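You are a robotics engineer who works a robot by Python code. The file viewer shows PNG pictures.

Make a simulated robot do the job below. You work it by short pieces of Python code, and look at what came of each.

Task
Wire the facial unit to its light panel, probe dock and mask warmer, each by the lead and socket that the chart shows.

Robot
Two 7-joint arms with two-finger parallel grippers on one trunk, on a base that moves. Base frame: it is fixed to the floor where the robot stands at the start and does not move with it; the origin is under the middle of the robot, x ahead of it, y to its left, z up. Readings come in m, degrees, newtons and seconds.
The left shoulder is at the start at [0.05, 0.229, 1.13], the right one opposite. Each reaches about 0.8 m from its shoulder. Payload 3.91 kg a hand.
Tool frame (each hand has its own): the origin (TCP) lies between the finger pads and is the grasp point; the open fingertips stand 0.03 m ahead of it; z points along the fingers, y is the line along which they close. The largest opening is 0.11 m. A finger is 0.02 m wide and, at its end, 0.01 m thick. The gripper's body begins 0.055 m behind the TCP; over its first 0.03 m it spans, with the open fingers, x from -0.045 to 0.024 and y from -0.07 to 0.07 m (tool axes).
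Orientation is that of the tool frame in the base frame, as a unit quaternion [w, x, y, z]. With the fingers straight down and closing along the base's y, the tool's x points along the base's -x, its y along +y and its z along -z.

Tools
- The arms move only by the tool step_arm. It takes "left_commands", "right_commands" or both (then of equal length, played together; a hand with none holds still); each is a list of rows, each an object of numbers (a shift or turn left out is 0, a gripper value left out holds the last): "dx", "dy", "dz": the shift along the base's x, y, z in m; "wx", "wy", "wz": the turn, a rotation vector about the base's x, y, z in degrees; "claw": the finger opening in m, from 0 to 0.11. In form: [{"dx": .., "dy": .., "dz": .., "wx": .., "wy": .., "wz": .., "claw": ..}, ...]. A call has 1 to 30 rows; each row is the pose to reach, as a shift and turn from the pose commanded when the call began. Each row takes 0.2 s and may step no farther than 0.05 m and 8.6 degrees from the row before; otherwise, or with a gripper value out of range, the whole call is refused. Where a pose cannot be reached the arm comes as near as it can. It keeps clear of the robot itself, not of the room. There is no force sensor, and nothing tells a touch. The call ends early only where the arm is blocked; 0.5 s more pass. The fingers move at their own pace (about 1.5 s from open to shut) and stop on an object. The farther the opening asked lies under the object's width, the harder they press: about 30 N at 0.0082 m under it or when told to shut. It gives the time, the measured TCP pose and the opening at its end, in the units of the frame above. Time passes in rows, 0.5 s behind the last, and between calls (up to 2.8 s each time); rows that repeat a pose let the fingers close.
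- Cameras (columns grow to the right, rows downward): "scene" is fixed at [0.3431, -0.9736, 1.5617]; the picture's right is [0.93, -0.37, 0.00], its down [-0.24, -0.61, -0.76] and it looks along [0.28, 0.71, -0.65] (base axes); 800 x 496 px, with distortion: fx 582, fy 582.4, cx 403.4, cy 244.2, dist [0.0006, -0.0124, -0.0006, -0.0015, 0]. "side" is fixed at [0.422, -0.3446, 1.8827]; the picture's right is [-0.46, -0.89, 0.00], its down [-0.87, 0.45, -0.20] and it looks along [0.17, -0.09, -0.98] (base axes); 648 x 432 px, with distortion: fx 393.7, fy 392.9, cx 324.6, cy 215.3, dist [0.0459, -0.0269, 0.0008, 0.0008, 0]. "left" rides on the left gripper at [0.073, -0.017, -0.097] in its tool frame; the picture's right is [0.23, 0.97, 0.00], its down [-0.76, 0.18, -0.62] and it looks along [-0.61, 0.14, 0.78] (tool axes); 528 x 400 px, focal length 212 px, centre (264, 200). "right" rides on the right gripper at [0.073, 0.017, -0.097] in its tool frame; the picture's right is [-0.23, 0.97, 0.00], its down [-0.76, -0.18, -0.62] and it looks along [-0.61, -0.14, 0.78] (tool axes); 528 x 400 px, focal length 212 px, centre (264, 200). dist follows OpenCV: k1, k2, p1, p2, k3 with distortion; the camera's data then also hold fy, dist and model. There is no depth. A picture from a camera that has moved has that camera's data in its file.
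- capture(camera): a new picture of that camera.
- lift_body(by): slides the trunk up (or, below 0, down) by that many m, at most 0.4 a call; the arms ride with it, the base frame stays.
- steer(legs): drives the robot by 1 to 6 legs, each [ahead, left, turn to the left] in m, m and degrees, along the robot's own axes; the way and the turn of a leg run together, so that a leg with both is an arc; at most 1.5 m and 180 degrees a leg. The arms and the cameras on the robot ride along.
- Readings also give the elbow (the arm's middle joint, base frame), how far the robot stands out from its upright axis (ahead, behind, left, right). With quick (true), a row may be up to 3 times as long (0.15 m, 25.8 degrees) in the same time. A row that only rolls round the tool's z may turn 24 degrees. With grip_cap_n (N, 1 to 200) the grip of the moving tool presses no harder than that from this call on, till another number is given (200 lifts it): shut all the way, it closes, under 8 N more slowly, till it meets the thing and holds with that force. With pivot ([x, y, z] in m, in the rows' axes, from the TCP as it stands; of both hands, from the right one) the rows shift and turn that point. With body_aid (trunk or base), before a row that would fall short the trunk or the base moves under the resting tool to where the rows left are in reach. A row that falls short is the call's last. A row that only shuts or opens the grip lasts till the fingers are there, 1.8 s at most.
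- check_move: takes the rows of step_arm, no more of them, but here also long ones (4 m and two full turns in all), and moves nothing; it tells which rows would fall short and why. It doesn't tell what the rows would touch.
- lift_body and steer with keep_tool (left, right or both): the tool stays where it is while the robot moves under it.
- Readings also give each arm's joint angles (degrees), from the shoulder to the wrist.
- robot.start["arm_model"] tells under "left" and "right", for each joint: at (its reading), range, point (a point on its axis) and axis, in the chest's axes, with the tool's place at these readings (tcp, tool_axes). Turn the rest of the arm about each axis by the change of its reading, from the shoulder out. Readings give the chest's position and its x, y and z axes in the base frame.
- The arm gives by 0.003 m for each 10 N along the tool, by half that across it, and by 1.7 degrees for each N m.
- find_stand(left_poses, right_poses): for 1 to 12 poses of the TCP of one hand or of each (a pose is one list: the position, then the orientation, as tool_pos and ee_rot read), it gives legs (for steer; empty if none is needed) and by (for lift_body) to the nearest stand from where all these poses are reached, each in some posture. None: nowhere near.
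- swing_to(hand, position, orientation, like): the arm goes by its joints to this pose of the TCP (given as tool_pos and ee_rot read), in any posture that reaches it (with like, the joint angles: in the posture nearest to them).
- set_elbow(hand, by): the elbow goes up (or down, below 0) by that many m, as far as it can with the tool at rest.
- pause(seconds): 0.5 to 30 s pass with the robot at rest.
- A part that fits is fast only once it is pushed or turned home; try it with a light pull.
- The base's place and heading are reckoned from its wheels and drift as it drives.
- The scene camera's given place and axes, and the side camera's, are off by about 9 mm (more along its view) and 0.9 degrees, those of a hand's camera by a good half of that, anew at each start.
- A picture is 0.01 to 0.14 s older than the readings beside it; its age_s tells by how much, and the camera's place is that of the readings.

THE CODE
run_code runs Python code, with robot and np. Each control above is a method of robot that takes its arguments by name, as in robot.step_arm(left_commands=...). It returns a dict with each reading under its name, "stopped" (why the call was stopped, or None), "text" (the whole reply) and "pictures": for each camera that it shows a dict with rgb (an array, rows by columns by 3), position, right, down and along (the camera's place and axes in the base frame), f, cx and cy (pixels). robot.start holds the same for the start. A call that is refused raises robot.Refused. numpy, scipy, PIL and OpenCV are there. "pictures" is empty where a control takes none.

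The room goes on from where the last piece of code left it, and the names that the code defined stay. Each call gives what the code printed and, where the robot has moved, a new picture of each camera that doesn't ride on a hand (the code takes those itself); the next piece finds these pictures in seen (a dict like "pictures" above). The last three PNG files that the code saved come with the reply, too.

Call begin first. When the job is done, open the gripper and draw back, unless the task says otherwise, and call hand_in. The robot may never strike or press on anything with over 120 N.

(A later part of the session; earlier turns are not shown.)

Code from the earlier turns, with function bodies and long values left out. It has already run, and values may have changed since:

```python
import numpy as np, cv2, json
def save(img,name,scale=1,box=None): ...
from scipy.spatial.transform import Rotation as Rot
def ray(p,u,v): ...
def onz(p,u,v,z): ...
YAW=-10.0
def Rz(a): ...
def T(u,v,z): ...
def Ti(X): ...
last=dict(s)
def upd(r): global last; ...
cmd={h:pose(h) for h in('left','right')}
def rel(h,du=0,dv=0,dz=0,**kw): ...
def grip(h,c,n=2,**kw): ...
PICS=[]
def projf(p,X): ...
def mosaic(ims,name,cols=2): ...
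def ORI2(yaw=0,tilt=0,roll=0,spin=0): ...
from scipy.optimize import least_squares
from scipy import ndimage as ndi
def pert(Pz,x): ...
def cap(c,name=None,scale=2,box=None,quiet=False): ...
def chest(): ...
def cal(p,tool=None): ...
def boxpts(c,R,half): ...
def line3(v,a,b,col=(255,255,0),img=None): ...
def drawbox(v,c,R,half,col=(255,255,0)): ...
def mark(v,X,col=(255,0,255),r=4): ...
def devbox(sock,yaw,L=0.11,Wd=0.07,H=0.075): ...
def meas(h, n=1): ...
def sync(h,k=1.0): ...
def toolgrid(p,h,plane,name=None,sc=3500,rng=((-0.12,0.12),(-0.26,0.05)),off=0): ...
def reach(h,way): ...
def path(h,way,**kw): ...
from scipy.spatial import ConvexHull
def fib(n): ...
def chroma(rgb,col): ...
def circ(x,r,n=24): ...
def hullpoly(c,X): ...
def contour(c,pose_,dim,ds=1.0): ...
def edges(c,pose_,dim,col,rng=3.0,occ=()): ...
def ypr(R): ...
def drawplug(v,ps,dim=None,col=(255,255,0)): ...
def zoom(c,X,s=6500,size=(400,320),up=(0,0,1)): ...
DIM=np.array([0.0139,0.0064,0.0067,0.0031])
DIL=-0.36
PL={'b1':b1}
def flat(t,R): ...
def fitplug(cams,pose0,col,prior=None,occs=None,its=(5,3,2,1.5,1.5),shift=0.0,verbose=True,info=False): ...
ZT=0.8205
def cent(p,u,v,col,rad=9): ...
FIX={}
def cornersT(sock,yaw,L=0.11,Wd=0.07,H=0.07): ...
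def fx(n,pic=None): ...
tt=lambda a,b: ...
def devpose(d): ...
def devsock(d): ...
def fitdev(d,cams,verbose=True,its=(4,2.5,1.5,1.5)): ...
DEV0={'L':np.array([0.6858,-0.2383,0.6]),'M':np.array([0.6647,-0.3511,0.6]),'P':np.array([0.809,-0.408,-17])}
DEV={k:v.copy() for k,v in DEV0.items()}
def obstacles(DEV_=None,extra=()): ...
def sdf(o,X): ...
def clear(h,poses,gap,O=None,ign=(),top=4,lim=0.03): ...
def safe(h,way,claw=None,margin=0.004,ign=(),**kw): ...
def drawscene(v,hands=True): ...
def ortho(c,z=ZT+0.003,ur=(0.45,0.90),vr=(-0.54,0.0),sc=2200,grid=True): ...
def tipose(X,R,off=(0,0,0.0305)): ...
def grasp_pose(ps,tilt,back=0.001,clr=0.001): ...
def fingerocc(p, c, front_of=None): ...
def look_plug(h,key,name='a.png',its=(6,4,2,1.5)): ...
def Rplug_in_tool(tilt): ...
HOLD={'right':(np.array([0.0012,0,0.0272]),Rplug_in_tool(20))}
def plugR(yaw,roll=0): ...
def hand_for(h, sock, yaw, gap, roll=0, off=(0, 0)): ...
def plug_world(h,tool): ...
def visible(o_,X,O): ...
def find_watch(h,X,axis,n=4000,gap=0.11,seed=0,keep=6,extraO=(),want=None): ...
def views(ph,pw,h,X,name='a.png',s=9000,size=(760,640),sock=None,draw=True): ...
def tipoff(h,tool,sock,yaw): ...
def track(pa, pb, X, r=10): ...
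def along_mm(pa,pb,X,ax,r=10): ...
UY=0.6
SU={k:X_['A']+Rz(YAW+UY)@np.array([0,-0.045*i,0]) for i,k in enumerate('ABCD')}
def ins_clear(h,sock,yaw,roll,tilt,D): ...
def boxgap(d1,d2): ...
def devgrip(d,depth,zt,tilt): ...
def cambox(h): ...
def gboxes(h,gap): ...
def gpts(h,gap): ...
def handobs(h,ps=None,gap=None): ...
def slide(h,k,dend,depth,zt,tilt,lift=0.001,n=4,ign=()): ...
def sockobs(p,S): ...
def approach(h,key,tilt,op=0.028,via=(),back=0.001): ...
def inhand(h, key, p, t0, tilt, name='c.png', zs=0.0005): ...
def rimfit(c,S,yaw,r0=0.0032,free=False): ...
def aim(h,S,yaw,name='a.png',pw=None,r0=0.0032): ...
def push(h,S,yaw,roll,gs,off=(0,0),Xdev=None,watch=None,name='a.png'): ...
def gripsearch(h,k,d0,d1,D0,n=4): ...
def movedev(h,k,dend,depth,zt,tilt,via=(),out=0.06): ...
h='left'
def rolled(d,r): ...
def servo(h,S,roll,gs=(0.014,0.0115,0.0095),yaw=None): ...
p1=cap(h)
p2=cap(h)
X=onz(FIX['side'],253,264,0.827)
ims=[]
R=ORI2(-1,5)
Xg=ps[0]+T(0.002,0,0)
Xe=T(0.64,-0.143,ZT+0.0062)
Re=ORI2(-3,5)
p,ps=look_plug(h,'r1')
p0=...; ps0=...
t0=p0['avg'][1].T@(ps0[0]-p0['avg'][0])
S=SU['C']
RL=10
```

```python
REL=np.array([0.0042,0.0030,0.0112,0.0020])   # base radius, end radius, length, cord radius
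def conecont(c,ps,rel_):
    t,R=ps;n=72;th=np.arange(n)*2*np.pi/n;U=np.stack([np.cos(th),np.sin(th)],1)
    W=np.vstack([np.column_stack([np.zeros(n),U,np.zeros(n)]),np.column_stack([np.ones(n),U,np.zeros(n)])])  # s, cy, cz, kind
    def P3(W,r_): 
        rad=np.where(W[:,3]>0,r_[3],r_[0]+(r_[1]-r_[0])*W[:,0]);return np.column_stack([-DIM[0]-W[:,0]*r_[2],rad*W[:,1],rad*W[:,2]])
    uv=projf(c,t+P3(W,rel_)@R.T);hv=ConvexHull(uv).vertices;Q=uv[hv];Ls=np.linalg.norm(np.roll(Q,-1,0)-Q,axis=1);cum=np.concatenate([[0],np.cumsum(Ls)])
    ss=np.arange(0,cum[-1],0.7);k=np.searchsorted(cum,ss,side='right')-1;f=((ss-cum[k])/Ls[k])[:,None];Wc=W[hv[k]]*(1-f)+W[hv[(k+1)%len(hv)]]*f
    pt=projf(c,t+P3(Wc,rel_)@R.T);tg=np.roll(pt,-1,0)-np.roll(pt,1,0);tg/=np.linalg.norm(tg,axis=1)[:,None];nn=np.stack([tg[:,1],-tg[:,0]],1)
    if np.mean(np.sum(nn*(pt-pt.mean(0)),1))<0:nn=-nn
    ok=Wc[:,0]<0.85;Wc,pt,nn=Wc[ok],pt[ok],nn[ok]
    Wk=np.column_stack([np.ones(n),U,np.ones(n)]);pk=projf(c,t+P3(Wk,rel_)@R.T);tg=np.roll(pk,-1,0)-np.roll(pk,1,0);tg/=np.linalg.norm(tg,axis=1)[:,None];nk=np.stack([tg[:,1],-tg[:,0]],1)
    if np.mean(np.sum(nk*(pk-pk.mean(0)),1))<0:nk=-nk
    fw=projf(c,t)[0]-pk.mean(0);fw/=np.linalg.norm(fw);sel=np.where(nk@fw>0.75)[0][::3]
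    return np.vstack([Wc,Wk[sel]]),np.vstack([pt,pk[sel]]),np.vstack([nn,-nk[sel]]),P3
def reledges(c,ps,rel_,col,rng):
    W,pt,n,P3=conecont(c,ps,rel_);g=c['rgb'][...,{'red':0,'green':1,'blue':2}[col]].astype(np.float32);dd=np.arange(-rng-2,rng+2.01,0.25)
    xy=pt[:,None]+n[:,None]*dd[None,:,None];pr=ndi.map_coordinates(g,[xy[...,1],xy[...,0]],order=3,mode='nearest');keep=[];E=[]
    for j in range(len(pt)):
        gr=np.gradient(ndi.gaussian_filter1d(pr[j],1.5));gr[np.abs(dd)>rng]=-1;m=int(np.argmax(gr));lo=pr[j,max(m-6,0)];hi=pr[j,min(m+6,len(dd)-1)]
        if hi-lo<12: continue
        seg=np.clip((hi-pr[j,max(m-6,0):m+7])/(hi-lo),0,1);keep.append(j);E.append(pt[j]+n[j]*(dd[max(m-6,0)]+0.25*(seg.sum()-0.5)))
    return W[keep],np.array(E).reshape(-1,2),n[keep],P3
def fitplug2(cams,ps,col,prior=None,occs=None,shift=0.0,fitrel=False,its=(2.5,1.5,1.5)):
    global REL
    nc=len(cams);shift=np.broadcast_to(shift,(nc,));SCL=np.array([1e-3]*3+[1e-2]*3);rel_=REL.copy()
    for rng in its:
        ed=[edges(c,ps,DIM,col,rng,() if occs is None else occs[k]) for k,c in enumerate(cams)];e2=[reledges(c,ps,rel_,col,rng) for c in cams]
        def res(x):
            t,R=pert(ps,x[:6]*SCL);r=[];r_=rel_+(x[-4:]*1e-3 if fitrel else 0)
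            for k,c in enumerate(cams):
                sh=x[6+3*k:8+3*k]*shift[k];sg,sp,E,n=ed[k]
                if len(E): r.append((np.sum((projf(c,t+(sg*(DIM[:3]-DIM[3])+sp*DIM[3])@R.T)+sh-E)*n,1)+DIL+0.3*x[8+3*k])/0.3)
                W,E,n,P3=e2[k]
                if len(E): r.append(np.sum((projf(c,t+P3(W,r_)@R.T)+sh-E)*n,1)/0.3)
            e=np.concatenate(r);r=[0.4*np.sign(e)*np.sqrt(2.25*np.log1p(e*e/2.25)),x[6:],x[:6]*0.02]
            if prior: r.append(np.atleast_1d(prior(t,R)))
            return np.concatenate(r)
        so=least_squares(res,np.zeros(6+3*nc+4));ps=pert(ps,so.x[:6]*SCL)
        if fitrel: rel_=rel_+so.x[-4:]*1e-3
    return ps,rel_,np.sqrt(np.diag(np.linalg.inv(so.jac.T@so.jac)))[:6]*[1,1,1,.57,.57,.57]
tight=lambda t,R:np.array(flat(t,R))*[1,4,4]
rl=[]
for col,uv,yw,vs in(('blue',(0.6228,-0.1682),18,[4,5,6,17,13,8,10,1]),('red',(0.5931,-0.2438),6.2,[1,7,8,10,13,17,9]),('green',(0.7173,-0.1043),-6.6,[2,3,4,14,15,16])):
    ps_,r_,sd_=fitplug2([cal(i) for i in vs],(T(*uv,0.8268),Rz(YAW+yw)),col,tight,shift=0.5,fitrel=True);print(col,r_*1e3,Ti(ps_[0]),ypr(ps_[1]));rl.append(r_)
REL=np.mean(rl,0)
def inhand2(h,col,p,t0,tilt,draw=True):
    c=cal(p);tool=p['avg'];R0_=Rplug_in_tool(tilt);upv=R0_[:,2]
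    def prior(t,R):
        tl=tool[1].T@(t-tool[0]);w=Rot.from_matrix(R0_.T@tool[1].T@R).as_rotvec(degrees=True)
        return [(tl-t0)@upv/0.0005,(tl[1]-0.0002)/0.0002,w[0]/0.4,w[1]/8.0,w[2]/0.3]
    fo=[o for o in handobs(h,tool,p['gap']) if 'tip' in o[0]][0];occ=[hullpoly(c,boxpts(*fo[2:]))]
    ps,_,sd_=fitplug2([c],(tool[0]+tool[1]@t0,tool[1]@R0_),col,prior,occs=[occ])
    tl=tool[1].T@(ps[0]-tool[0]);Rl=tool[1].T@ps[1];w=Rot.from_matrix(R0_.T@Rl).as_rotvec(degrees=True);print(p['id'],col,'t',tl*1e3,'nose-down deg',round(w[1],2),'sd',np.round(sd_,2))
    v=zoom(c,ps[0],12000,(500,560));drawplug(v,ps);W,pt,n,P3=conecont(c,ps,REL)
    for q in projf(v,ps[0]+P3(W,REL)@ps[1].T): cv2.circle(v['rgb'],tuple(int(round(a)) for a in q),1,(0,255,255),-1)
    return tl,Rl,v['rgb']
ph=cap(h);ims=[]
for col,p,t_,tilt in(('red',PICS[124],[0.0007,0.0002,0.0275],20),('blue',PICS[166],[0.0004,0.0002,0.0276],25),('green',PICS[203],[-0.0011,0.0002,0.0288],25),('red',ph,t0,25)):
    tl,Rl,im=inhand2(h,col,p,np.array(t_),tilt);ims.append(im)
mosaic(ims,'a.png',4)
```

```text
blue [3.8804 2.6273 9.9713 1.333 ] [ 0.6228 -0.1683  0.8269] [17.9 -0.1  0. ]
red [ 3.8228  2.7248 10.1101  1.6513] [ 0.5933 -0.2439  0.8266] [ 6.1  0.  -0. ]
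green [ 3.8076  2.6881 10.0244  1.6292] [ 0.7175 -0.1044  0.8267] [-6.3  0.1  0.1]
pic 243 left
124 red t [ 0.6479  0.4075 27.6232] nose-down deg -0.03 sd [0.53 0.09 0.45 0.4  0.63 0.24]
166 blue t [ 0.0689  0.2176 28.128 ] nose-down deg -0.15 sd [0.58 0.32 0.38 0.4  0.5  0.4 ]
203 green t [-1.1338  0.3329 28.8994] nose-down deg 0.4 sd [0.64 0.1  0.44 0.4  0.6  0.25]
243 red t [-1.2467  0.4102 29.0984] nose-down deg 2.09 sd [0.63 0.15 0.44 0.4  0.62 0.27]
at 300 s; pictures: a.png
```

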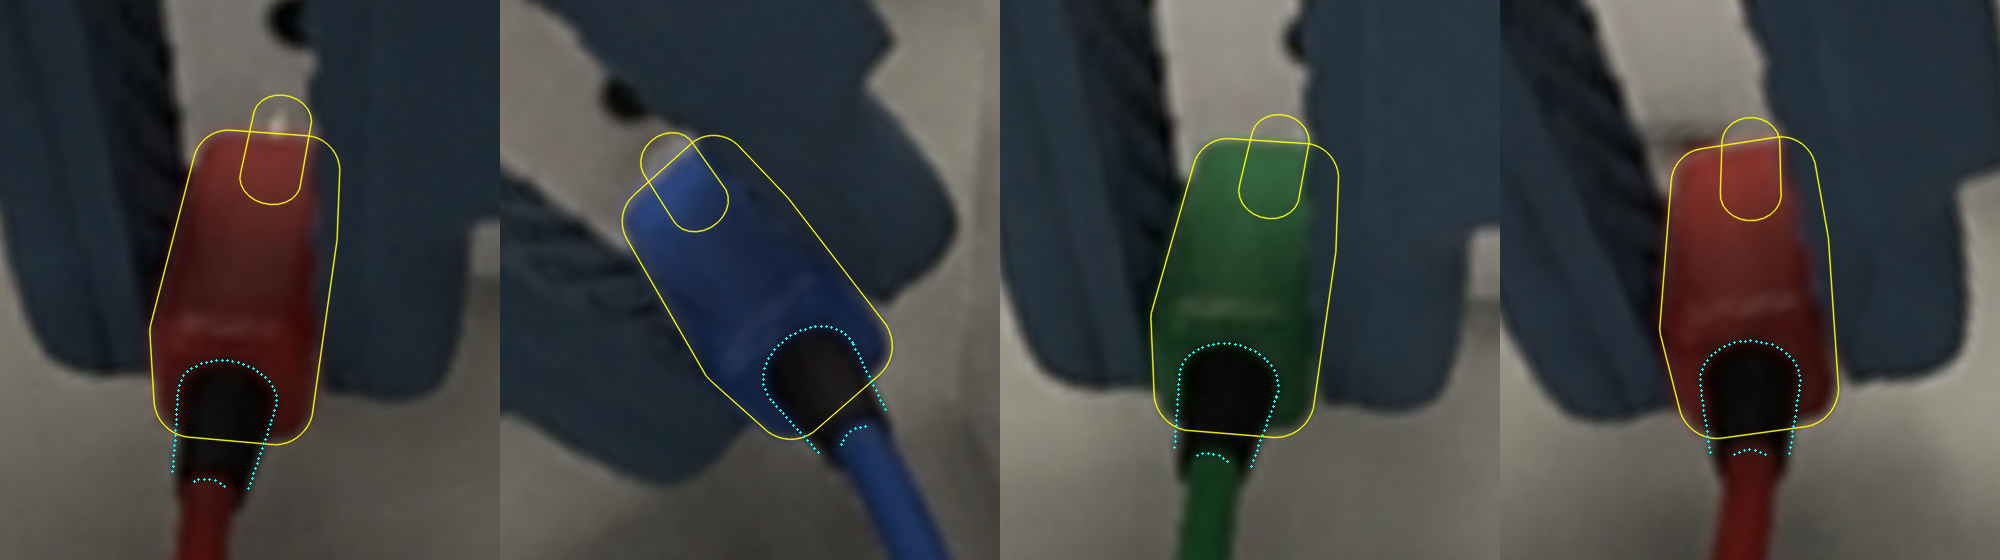

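```python
t1=t0+Rplug_in_tool(25)[:,2]*0.0005
safe(h,[hand_for(h,S,UY,0.02,RL)],step=0.006,astep=3);sync(h)
ph=cap(h);tl,Rl,im=inhand2(h,'red',ph,t1,25);tl[1]=0.0002
w=Rot.from_matrix(Rplug_in_tool(25).T@Rl).as_rotvec();HOLD[h]=(tl,Rplug_in_tool(25)@Rot.from_rotvec([0,w[1],0]).as_matrix())
print(clear(h,[hand_for(h,S,UY,g,RL) for g in(0.014,0,-0.0095)],0.012))
off,e=servo(h,S,RL)
```

```text
clear [('Lpanel', 'body', 21.2), ('table', 'tip', 24.4)]
left uvz [ 0.7111 -0.1652  0.882 ] err mm [-1.   0.6  0.5] deg [ 0.08 -0.01 -0.11] gap 0.012 q [93.1, 20.2, -114.6, 67.8, -93.3, 46.0, -124.0] elb [0.416 0.049 1.153] chz 1.144
sync left [-1.2  0.2  0.5] [ 0.1  -0.1  -0.07]
pic 245 left
245 red t [-0.8626  0.3491 28.5211] nose-down deg 2.63 sd [0.63 0.15 0.44 0.4  0.6  0.26]
[('unit', 'tip', 4.1), ('Lpanel', 'body', 18.5), ('table', 'tip', 25.9)]
tip rel. seen socket (along,left,up) [-13.24  -0.33  -0.38] rim n 27 | by readings [-13.24   0.37  -0.  ] | by cmd [-14.   0.   0.]
   rolled [-0.26 -0.43]
tip rel. seen socket (along,left,up) [-10.52  -0.51  -0.35] rim n 29 | by readings [-10.52  -0.51  -0.07] | by cmd [-11.5    0.25   0.22]
   rolled [-0.44 -0.43]
tip rel. seen socket (along,left,up) [-9.14 -0.04 -0.17] rim n 23 | by readings [-9.14 -0.68 -0.25] | by cmd [-9.5   0.64  0.41]
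   rolled [-0.01 -0.17]
at 304 s; pictures: scene, side, a.png
```

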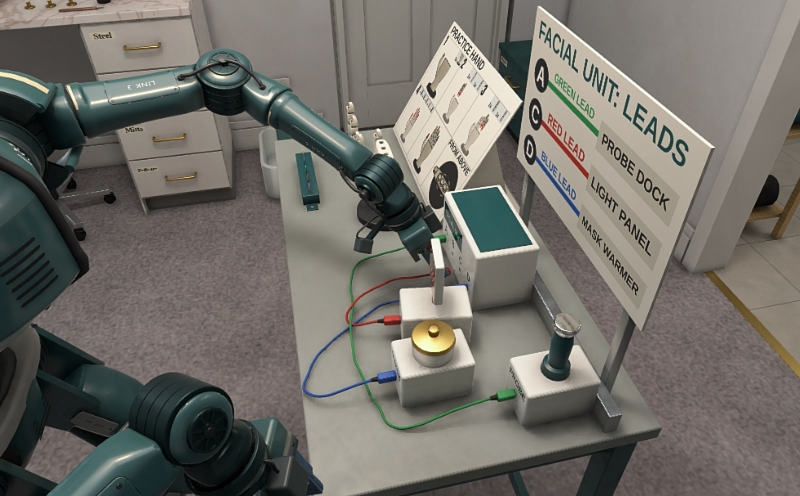

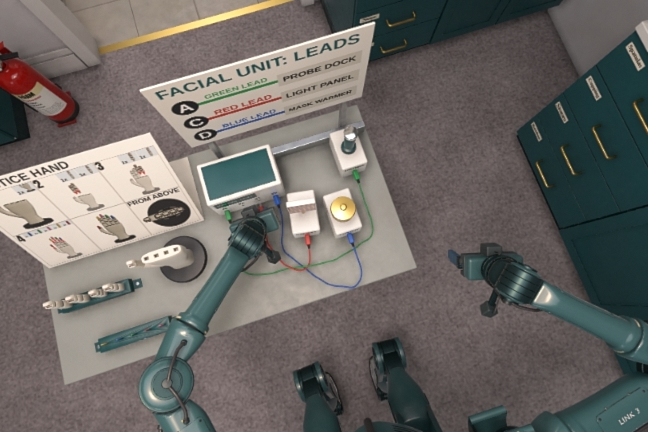

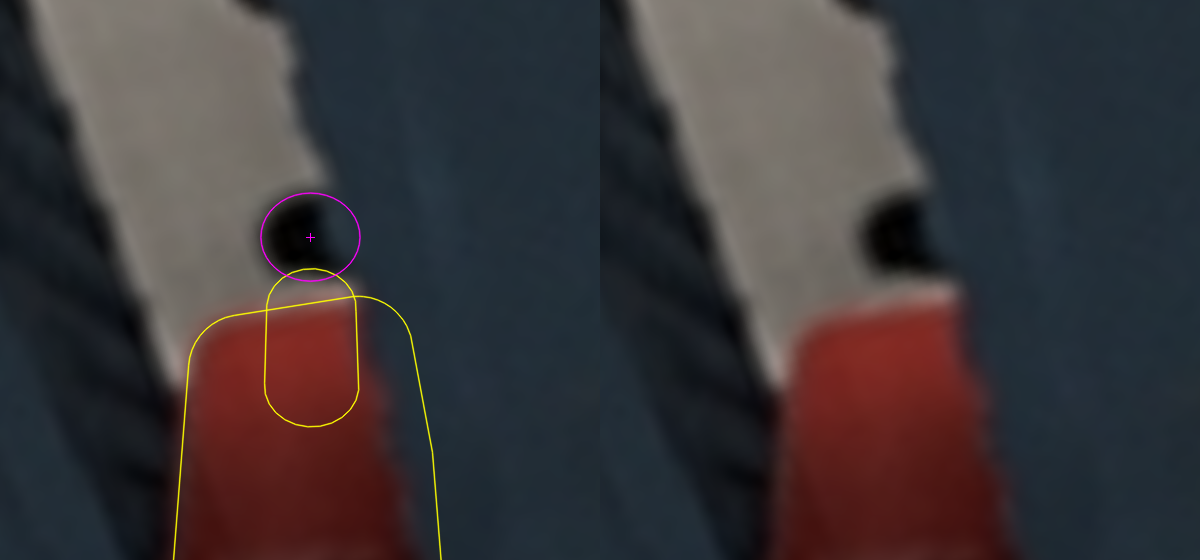

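```python
push(h,S,UY,RL,(0.005,0.002,-0.001,-0.004,-0.006),off,T(0.77,-0.24,0.95))
```

```text
5.0 tip by readings [-3.81 -0.03 -1.17] device moved (0.03, 0.0, 1.0) gap 0.012
2.0 tip by readings [-1.69 -0.04  0.1 ] device moved (0.02, -0.01, 1.0) gap 0.012
-1.0 tip by readings [-0.05 -0.78 -0.73] device moved (0.07, 0.04, 1.0) gap 0.012
-4.0 tip by readings [ 2.72 -0.32 -0.43] device moved (0.1, 0.04, 1.0) gap 0.012
-6.0 tip by readings [ 3.83 -1.51  0.06] device moved (0.08, 0.03, 1.0) gap 0.012
at 307 s; pictures: scene, side, a.png
```

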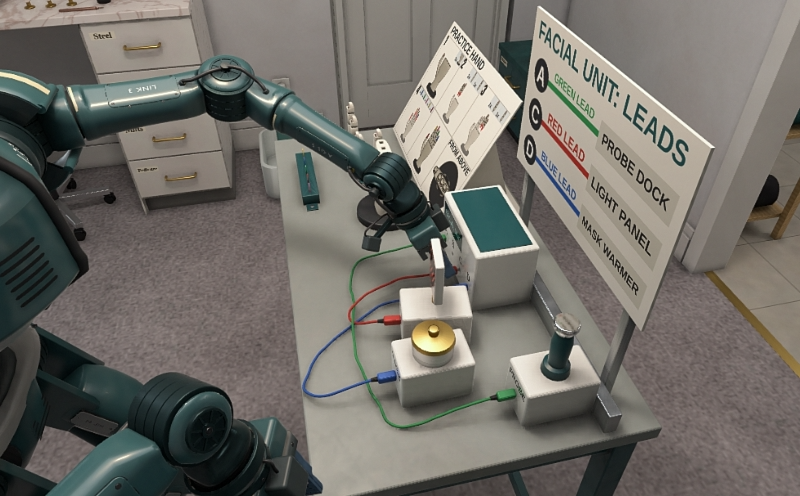

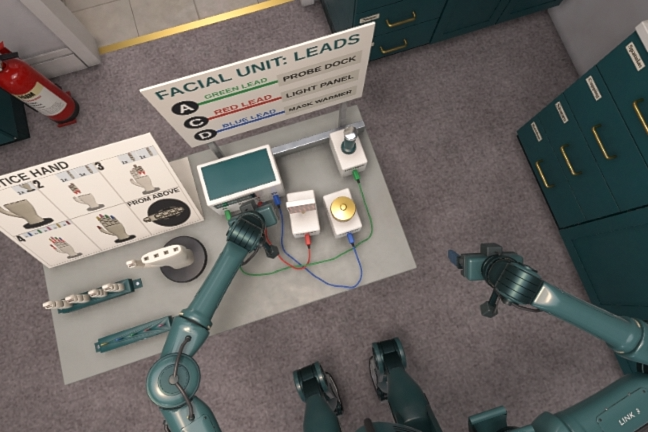

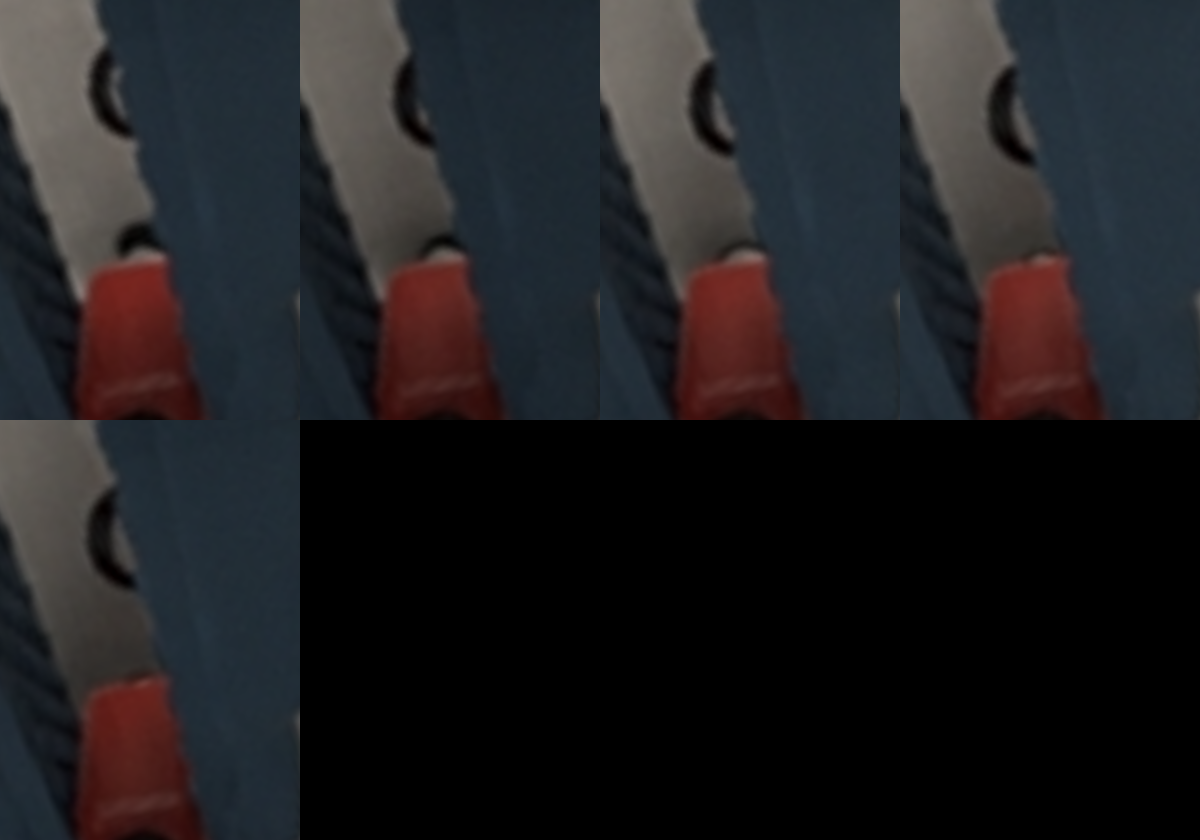

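```python
push(h,S,UY,RL,(-0.008,-0.010,-0.012,-0.014,-0.0155,-0.0078,-0.0095),off,T(0.77,-0.24,0.95))
```

```text
-8.0 tip by readings [ 4.79  0.45 -0.06] device moved (0.02, 0.03, 1.0) gap 0.012
-10.0 tip by readings [ 7.54 -0.23  0.12] device moved (0.06, 0.04, 1.0) gap 0.012
-12.0 tip by readings [ 9.15 -1.15  0.03] device moved (0.07, 0.03, 1.0) gap 0.012
-14.0 tip by readings [ 9.79 -0.35 -0.27] device moved (0.1, 0.05, 1.0) gap 0.012
-15.5 tip by readings [ 9.82 -0.34 -0.3 ] device moved (0.08, 0.04, 1.0) gap 0.012
-7.8 tip by readings [ 9.49 -0.27  0.05] device moved (0.08, 0.0, 1.0) gap 0.012
-9.5 tip by readings [ 9.5  -0.26  0.01] device moved (0.07, 0.02, 1.0) gap 0.012
at 312 s; pictures: scene, side, a.png
```

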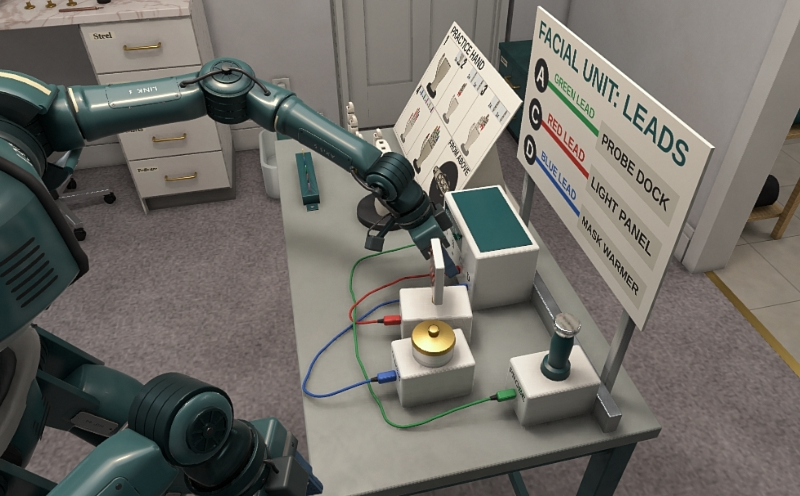

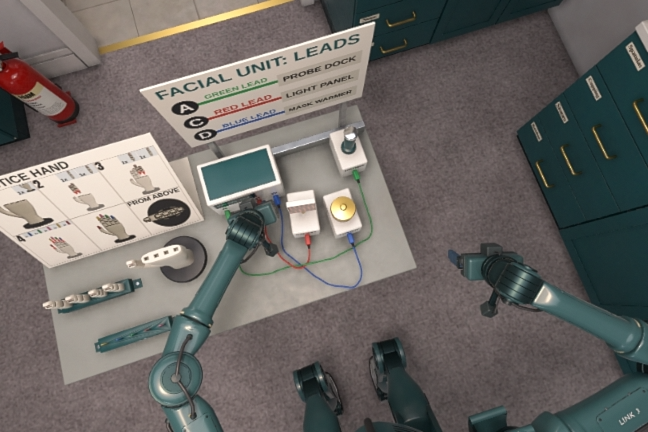

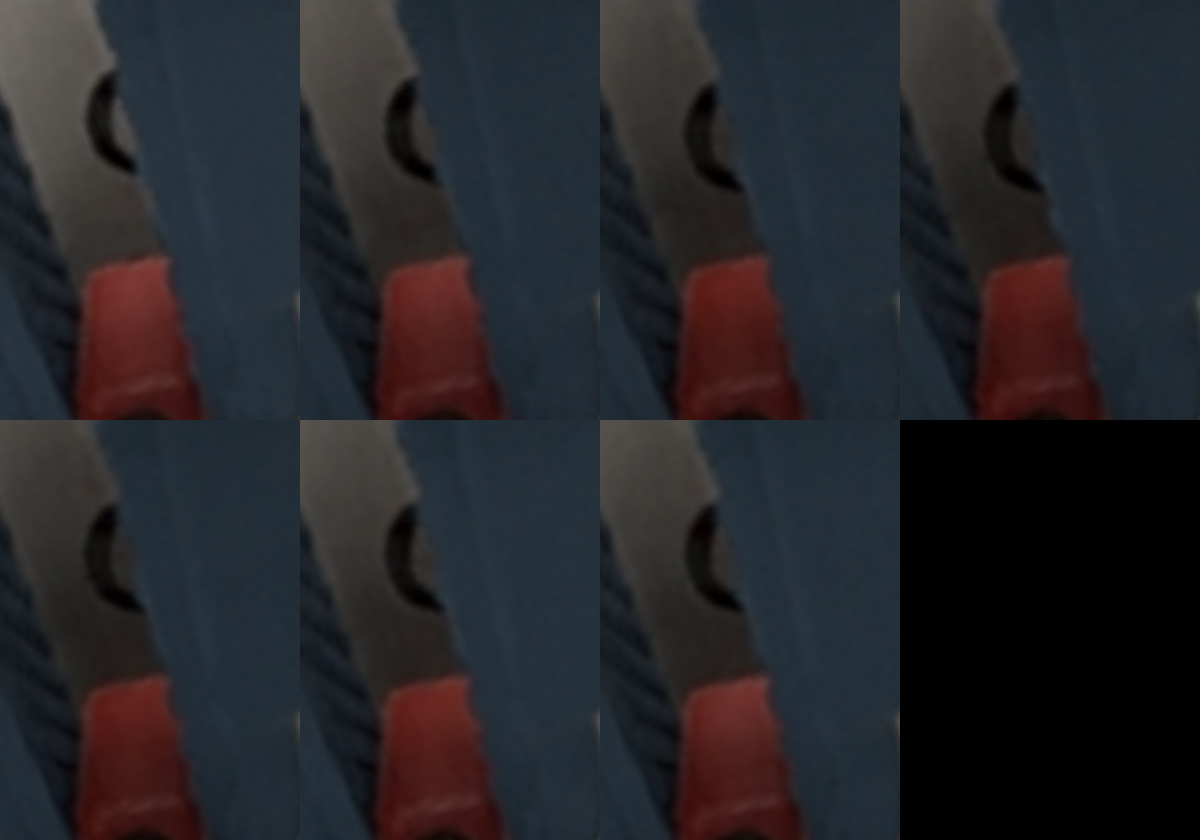

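```python
grip(h,0.026)
R=cmd[h][1];safe(h,[(cmd[h][0]-R[:,2]*0.05,R)],step=0.01,margin=0.0,quiet=True)
safe(h,[(T(0.70,-0.11,0.97),ORI2(0,20,10))],quiet=True);grip(h,0.11)
V=[]
for (u,v,z,yaw,tilt,roll) in[(0.72,-0.12,0.96,0,10,0),(0.745,-0.09,0.945,-25,10,20),(0.75,-0.13,1.02,0,-5,0)]:
    try:
        safe(h,[(T(u,v,z),ORI2(yaw,tilt,roll))],margin=0.012,quiet=True);V.append(cap(h))
    except RuntimeError as ex: print(ex)
def seat(p,S,yaw,col,roll,ref=None):
    c=cal(p)
    if ref is not None:
        o=sockobs(p,ref)
        if o is None: return None
        o_,r_=ray(*o);c['position']=c['position']+(ref-(o_+r_*((ref-o_)@r_)))
    Rf=Rz(YAW+yaw)
    def prior(t,R):
        d=(t-S)@Rf;w=Rot.from_matrix(plugR(yaw,roll).T@R).as_rotvec(degrees=True);return [d[1]/0.0002,d[2]/0.0002,w[0]/10,w[1]/1.5,w[2]/1.5]
    occ=fingerocc(p,c)
    ps,_,sd_=fitplug2([c],(S-Rf[:,0]*DIM[0],plugR(yaw,roll)),col,prior,occs=[occ],its=(4,2.5,1.5))
    v=zoom(c,ps[0],8000,(400,400));return round(float((S-ps[0])@Rf[:,0]-DIM[0])*1e3,2),v['rgb']
ims=[]
for p in V:
    out=[]
    for k,col,rl in(('A','green',0),('C','red',10),('D','blue',38)):
        r=seat(p,SU[k],UY,col,rl,SU['B'])
        if r: out.append((k,r[0]));ims.append(r[1])
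    print(p['id'],'gap mm',out)
mosaic(ims,'a.png',3);save(V[0]['rgb'][::-1,::-1],'b.png',2)
```

```text
left gap 0.026
clear [('unit', 'tip', 7.4), ('Lpanel', 'body', 20.5)]
clear [('unit', 'tip', 29.6)]
left gap 0.1102
clear []
pic 275 left
clear [('unit', 'tip', -7.3)]
too close
clear [('unit', 'tip', 23.4)]
not in reach: left hand would fall short: row 1, 2 (row 1: the arm is stretched; short by 0.004 m and 1.0 degrees; no clear posture reaches the last pose from here; it does with the base 0.1 m ahead and 0.0 to the left; it does with the tool turned by [-5.0, -30.0, 0.0] degrees about the base axes; with body_aid the robot looks for a place from which the rows are in reach)
275 gap mm [('A', 0.25), ('C', 0.04), ('D', -0.12)]
at 318 s; pictures: scene, side, a.png, b.png
```

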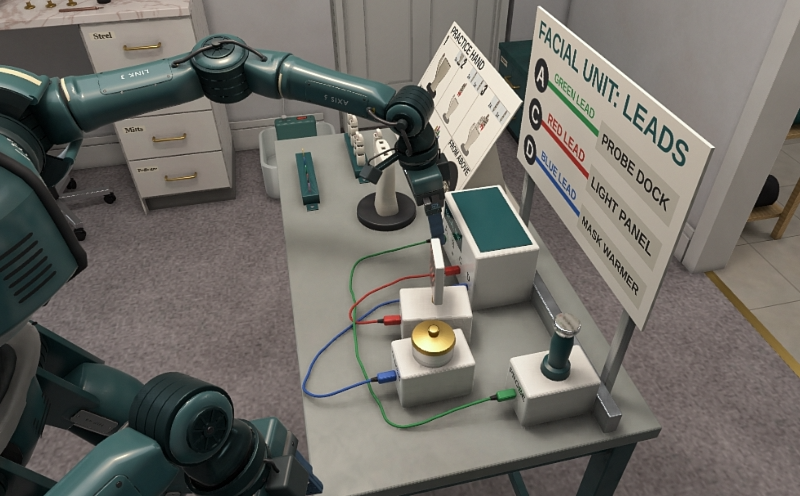

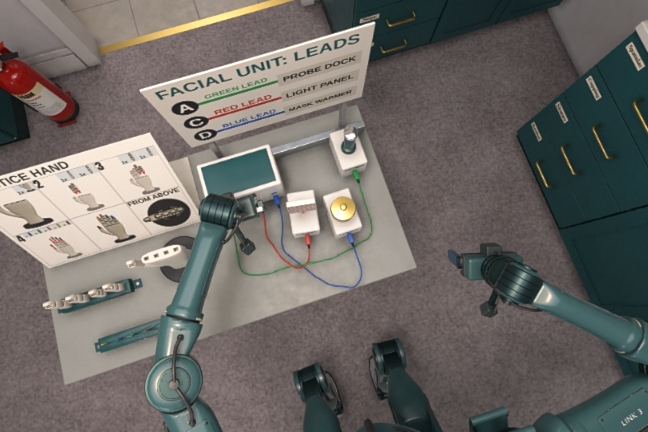

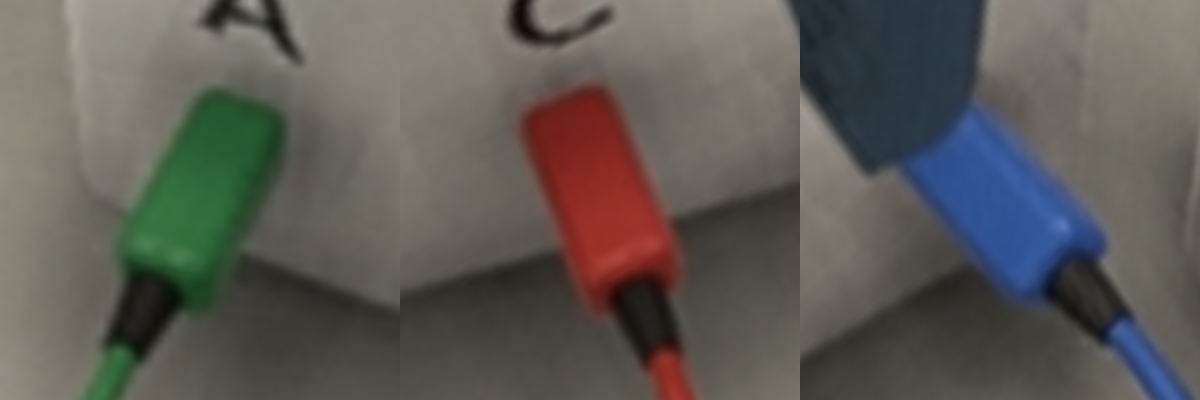

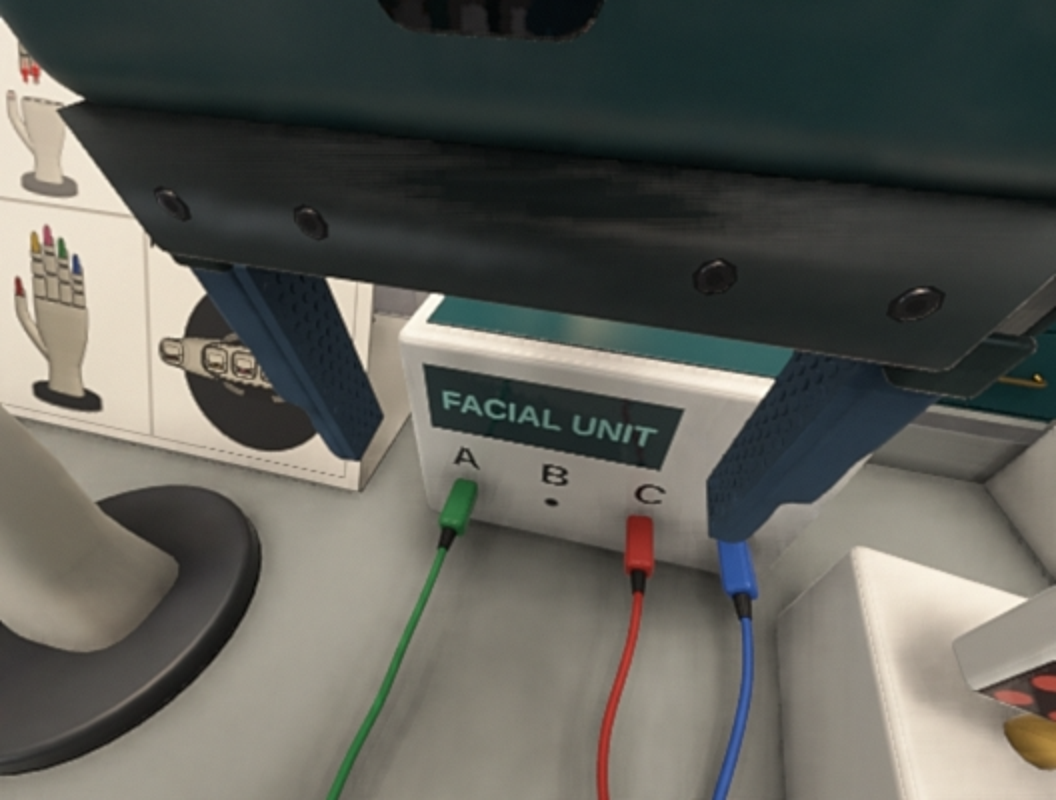

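```python
safe('left',[(T(0.66,-0.12,1.05),ORI2(0,10))],quiet=True)
safe('left',[(T(0.675,-0.27,1.06),ORI2(0,5))],quiet=True,margin=0.015);pL=cap('left')
safe('left',[(T(0.52,-0.12,1.10),ORI2(0,15)),(T(0.44,0.02,1.12),ORI2(0,15))],quiet=True)
grip('right',0.11)
safe('right',[(T(0.52,-0.52,1.06),ORI2(0,10)),(T(0.65,-0.38,1.06),ORI2(0,3))],quiet=True,margin=0.015);pM=cap('right')
try:
    safe('right',[(T(0.74,-0.47,1.06),ORI2(-10,12))],quiet=True,margin=0.015)
except RuntimeError as ex: print(ex)
pP=cap('right')
safe('right',[(T(0.55,-0.52,1.10),ORI2(-10,15)),(T(0.44,-0.60,1.12),ORI2(-15,15))],quiet=True)
upd(robot.pause(seconds=3))
sdp=cap('side',quiet=True);scp=cap('scene',quiet=True);ims=[];ims2=[]
for k,p,col,rl in(('L',pL,'red',0),('M',pM,'blue',0),('P',pP,'green',-15)):
    DEV[k]=fitdev(DEV[k],[fx('side',sdp)],verbose=False);d=DEV[k]-DEV0[k]
    r=seat(p,devsock(DEV[k]),DEV[k][2],col,rl);print(k,'moved mm',round(np.hypot(*d[:2])*1e3,1),'turned',round(d[2],1),'gap mm',r[0])
    ims.append(zoom(cal(p),devsock(DEV[k])-T(0.01,0,0),6000,(480,480),up=T(1,0,0))['rgb']);ims2.append(zoom(fx('scene',scp),devsock(DEV[k])-T(0.01,0,0),6000,(480,480))['rgb'])
mosaic(ims+ims2,'a.png',3)
save(ortho(fx('side',sdp),ur=(0.42,0.90),vr=(-0.54,0.0)),'b.png')
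print(last['left_finger_gap'],last['right_finger_gap'])
```

```text
clear []
clear [('Lpanel', 'tip', 26.5)]
pic 276 left
clear []
right gap 0.1099
clear []
pic 277 right
clear []
pic 278 right
clear []
L moved mm 34.9 turned -8.2 gap mm 0.21
M moved mm 19.3 turned 0.8 gap mm 0.1
P moved mm 33.7 turned 18.6 gap mm -0.58
0.1102 0.1099
at 335 s; pictures: scene, side, a.png, b.png
```

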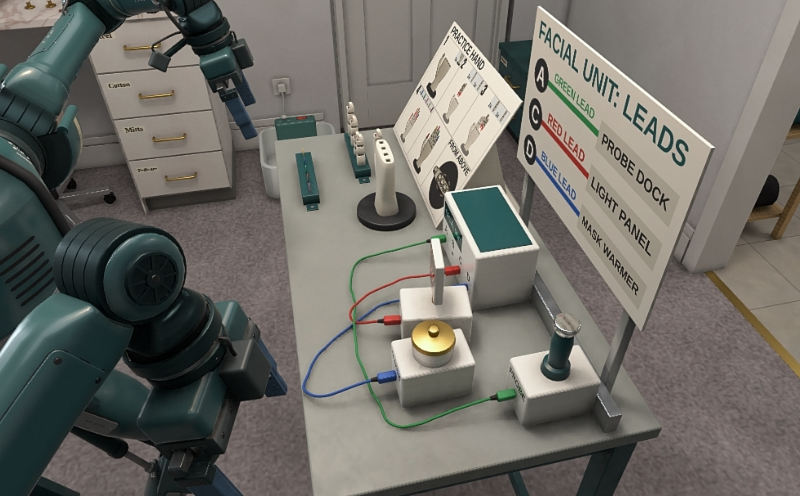

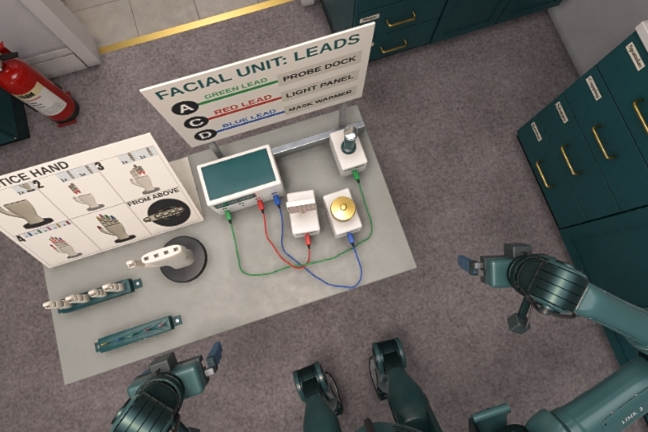

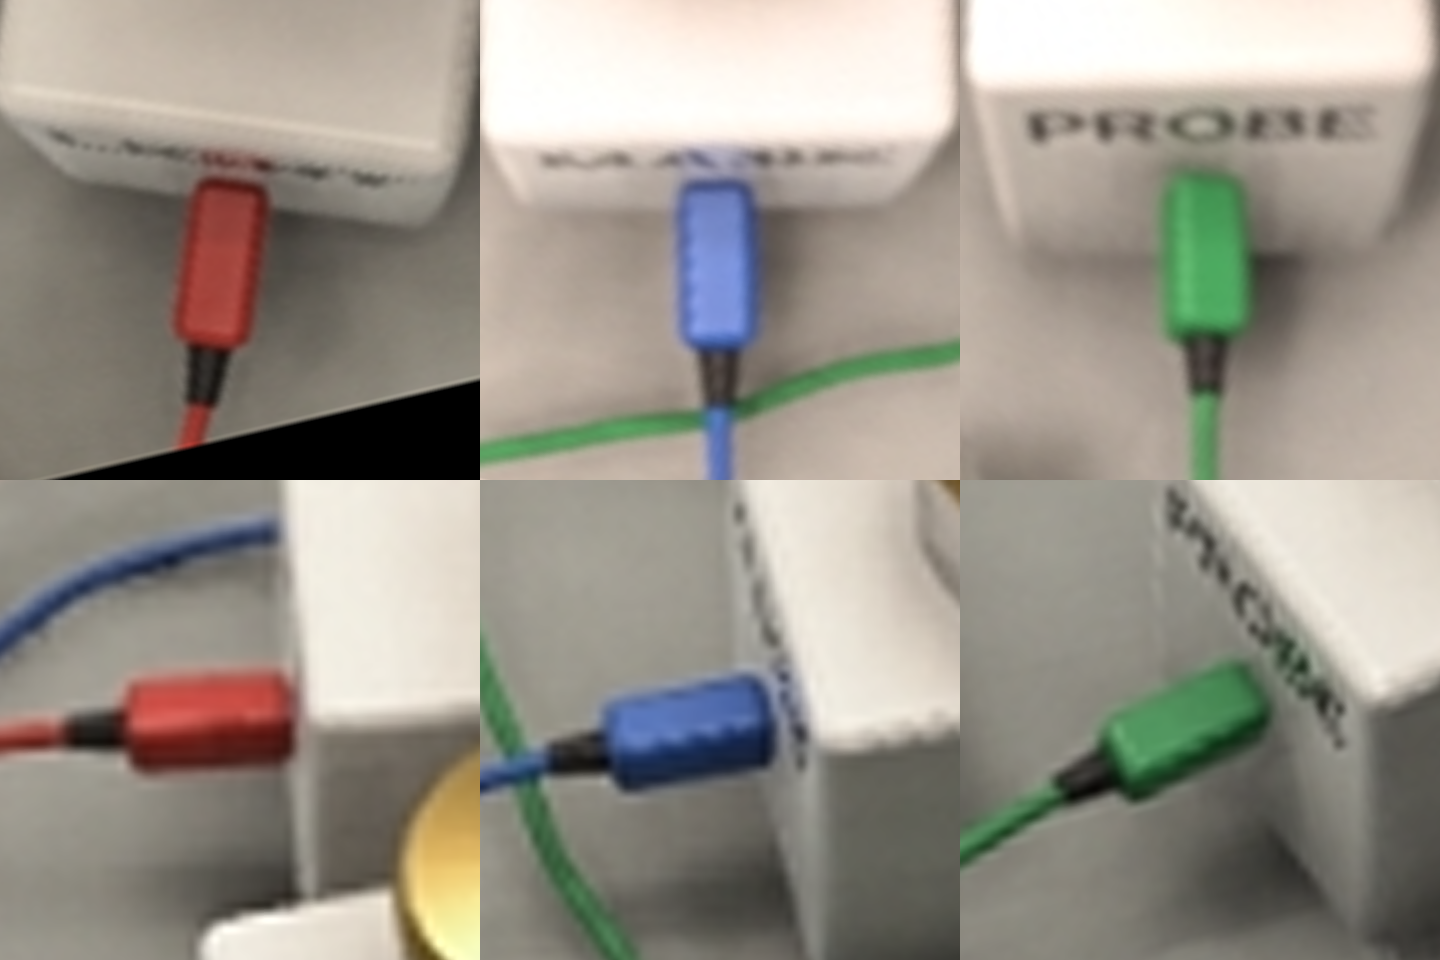

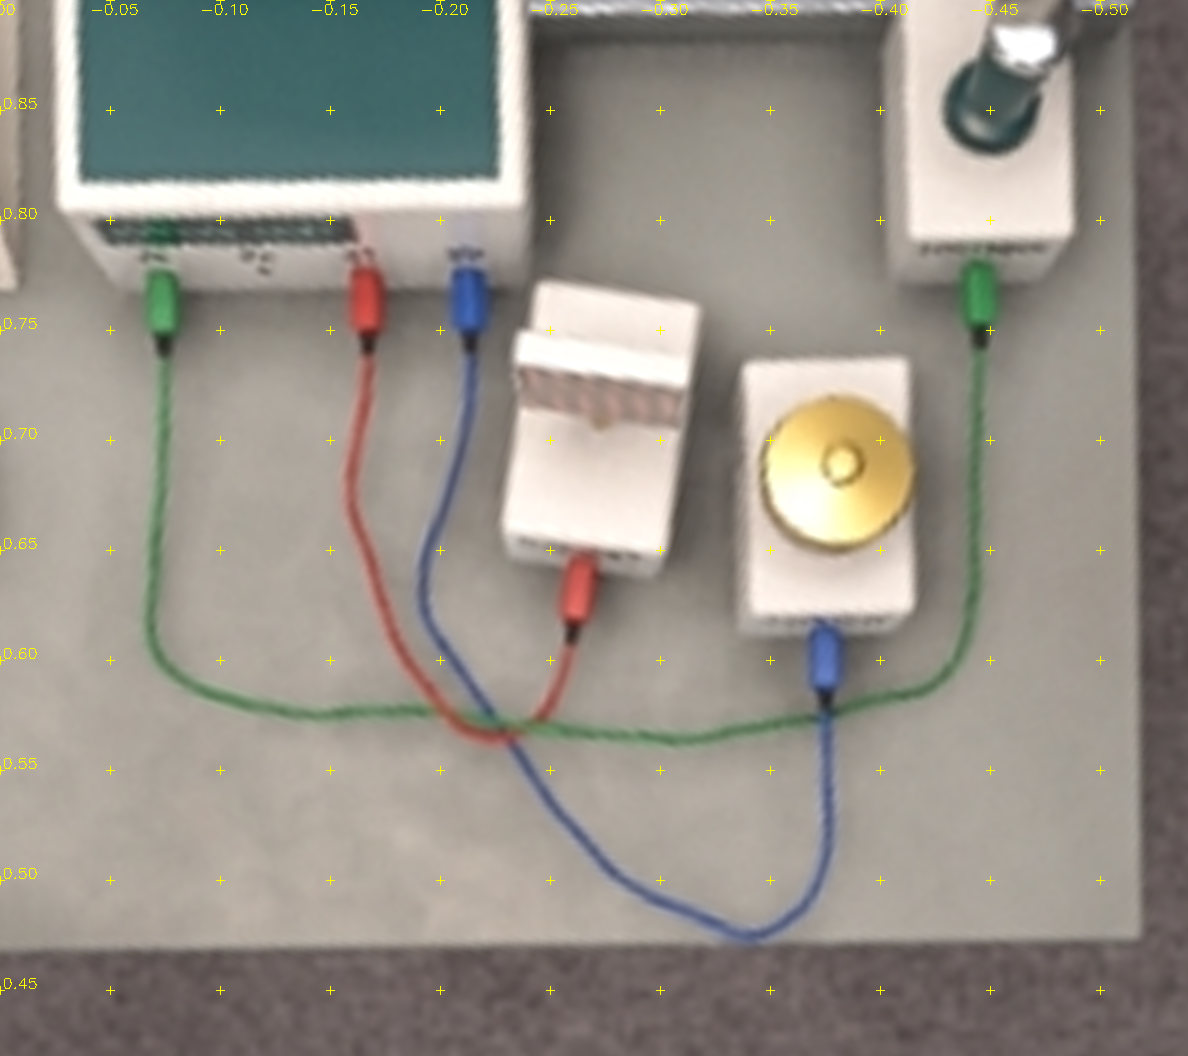

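Request:
hand_in()

```text
Handed in.
```

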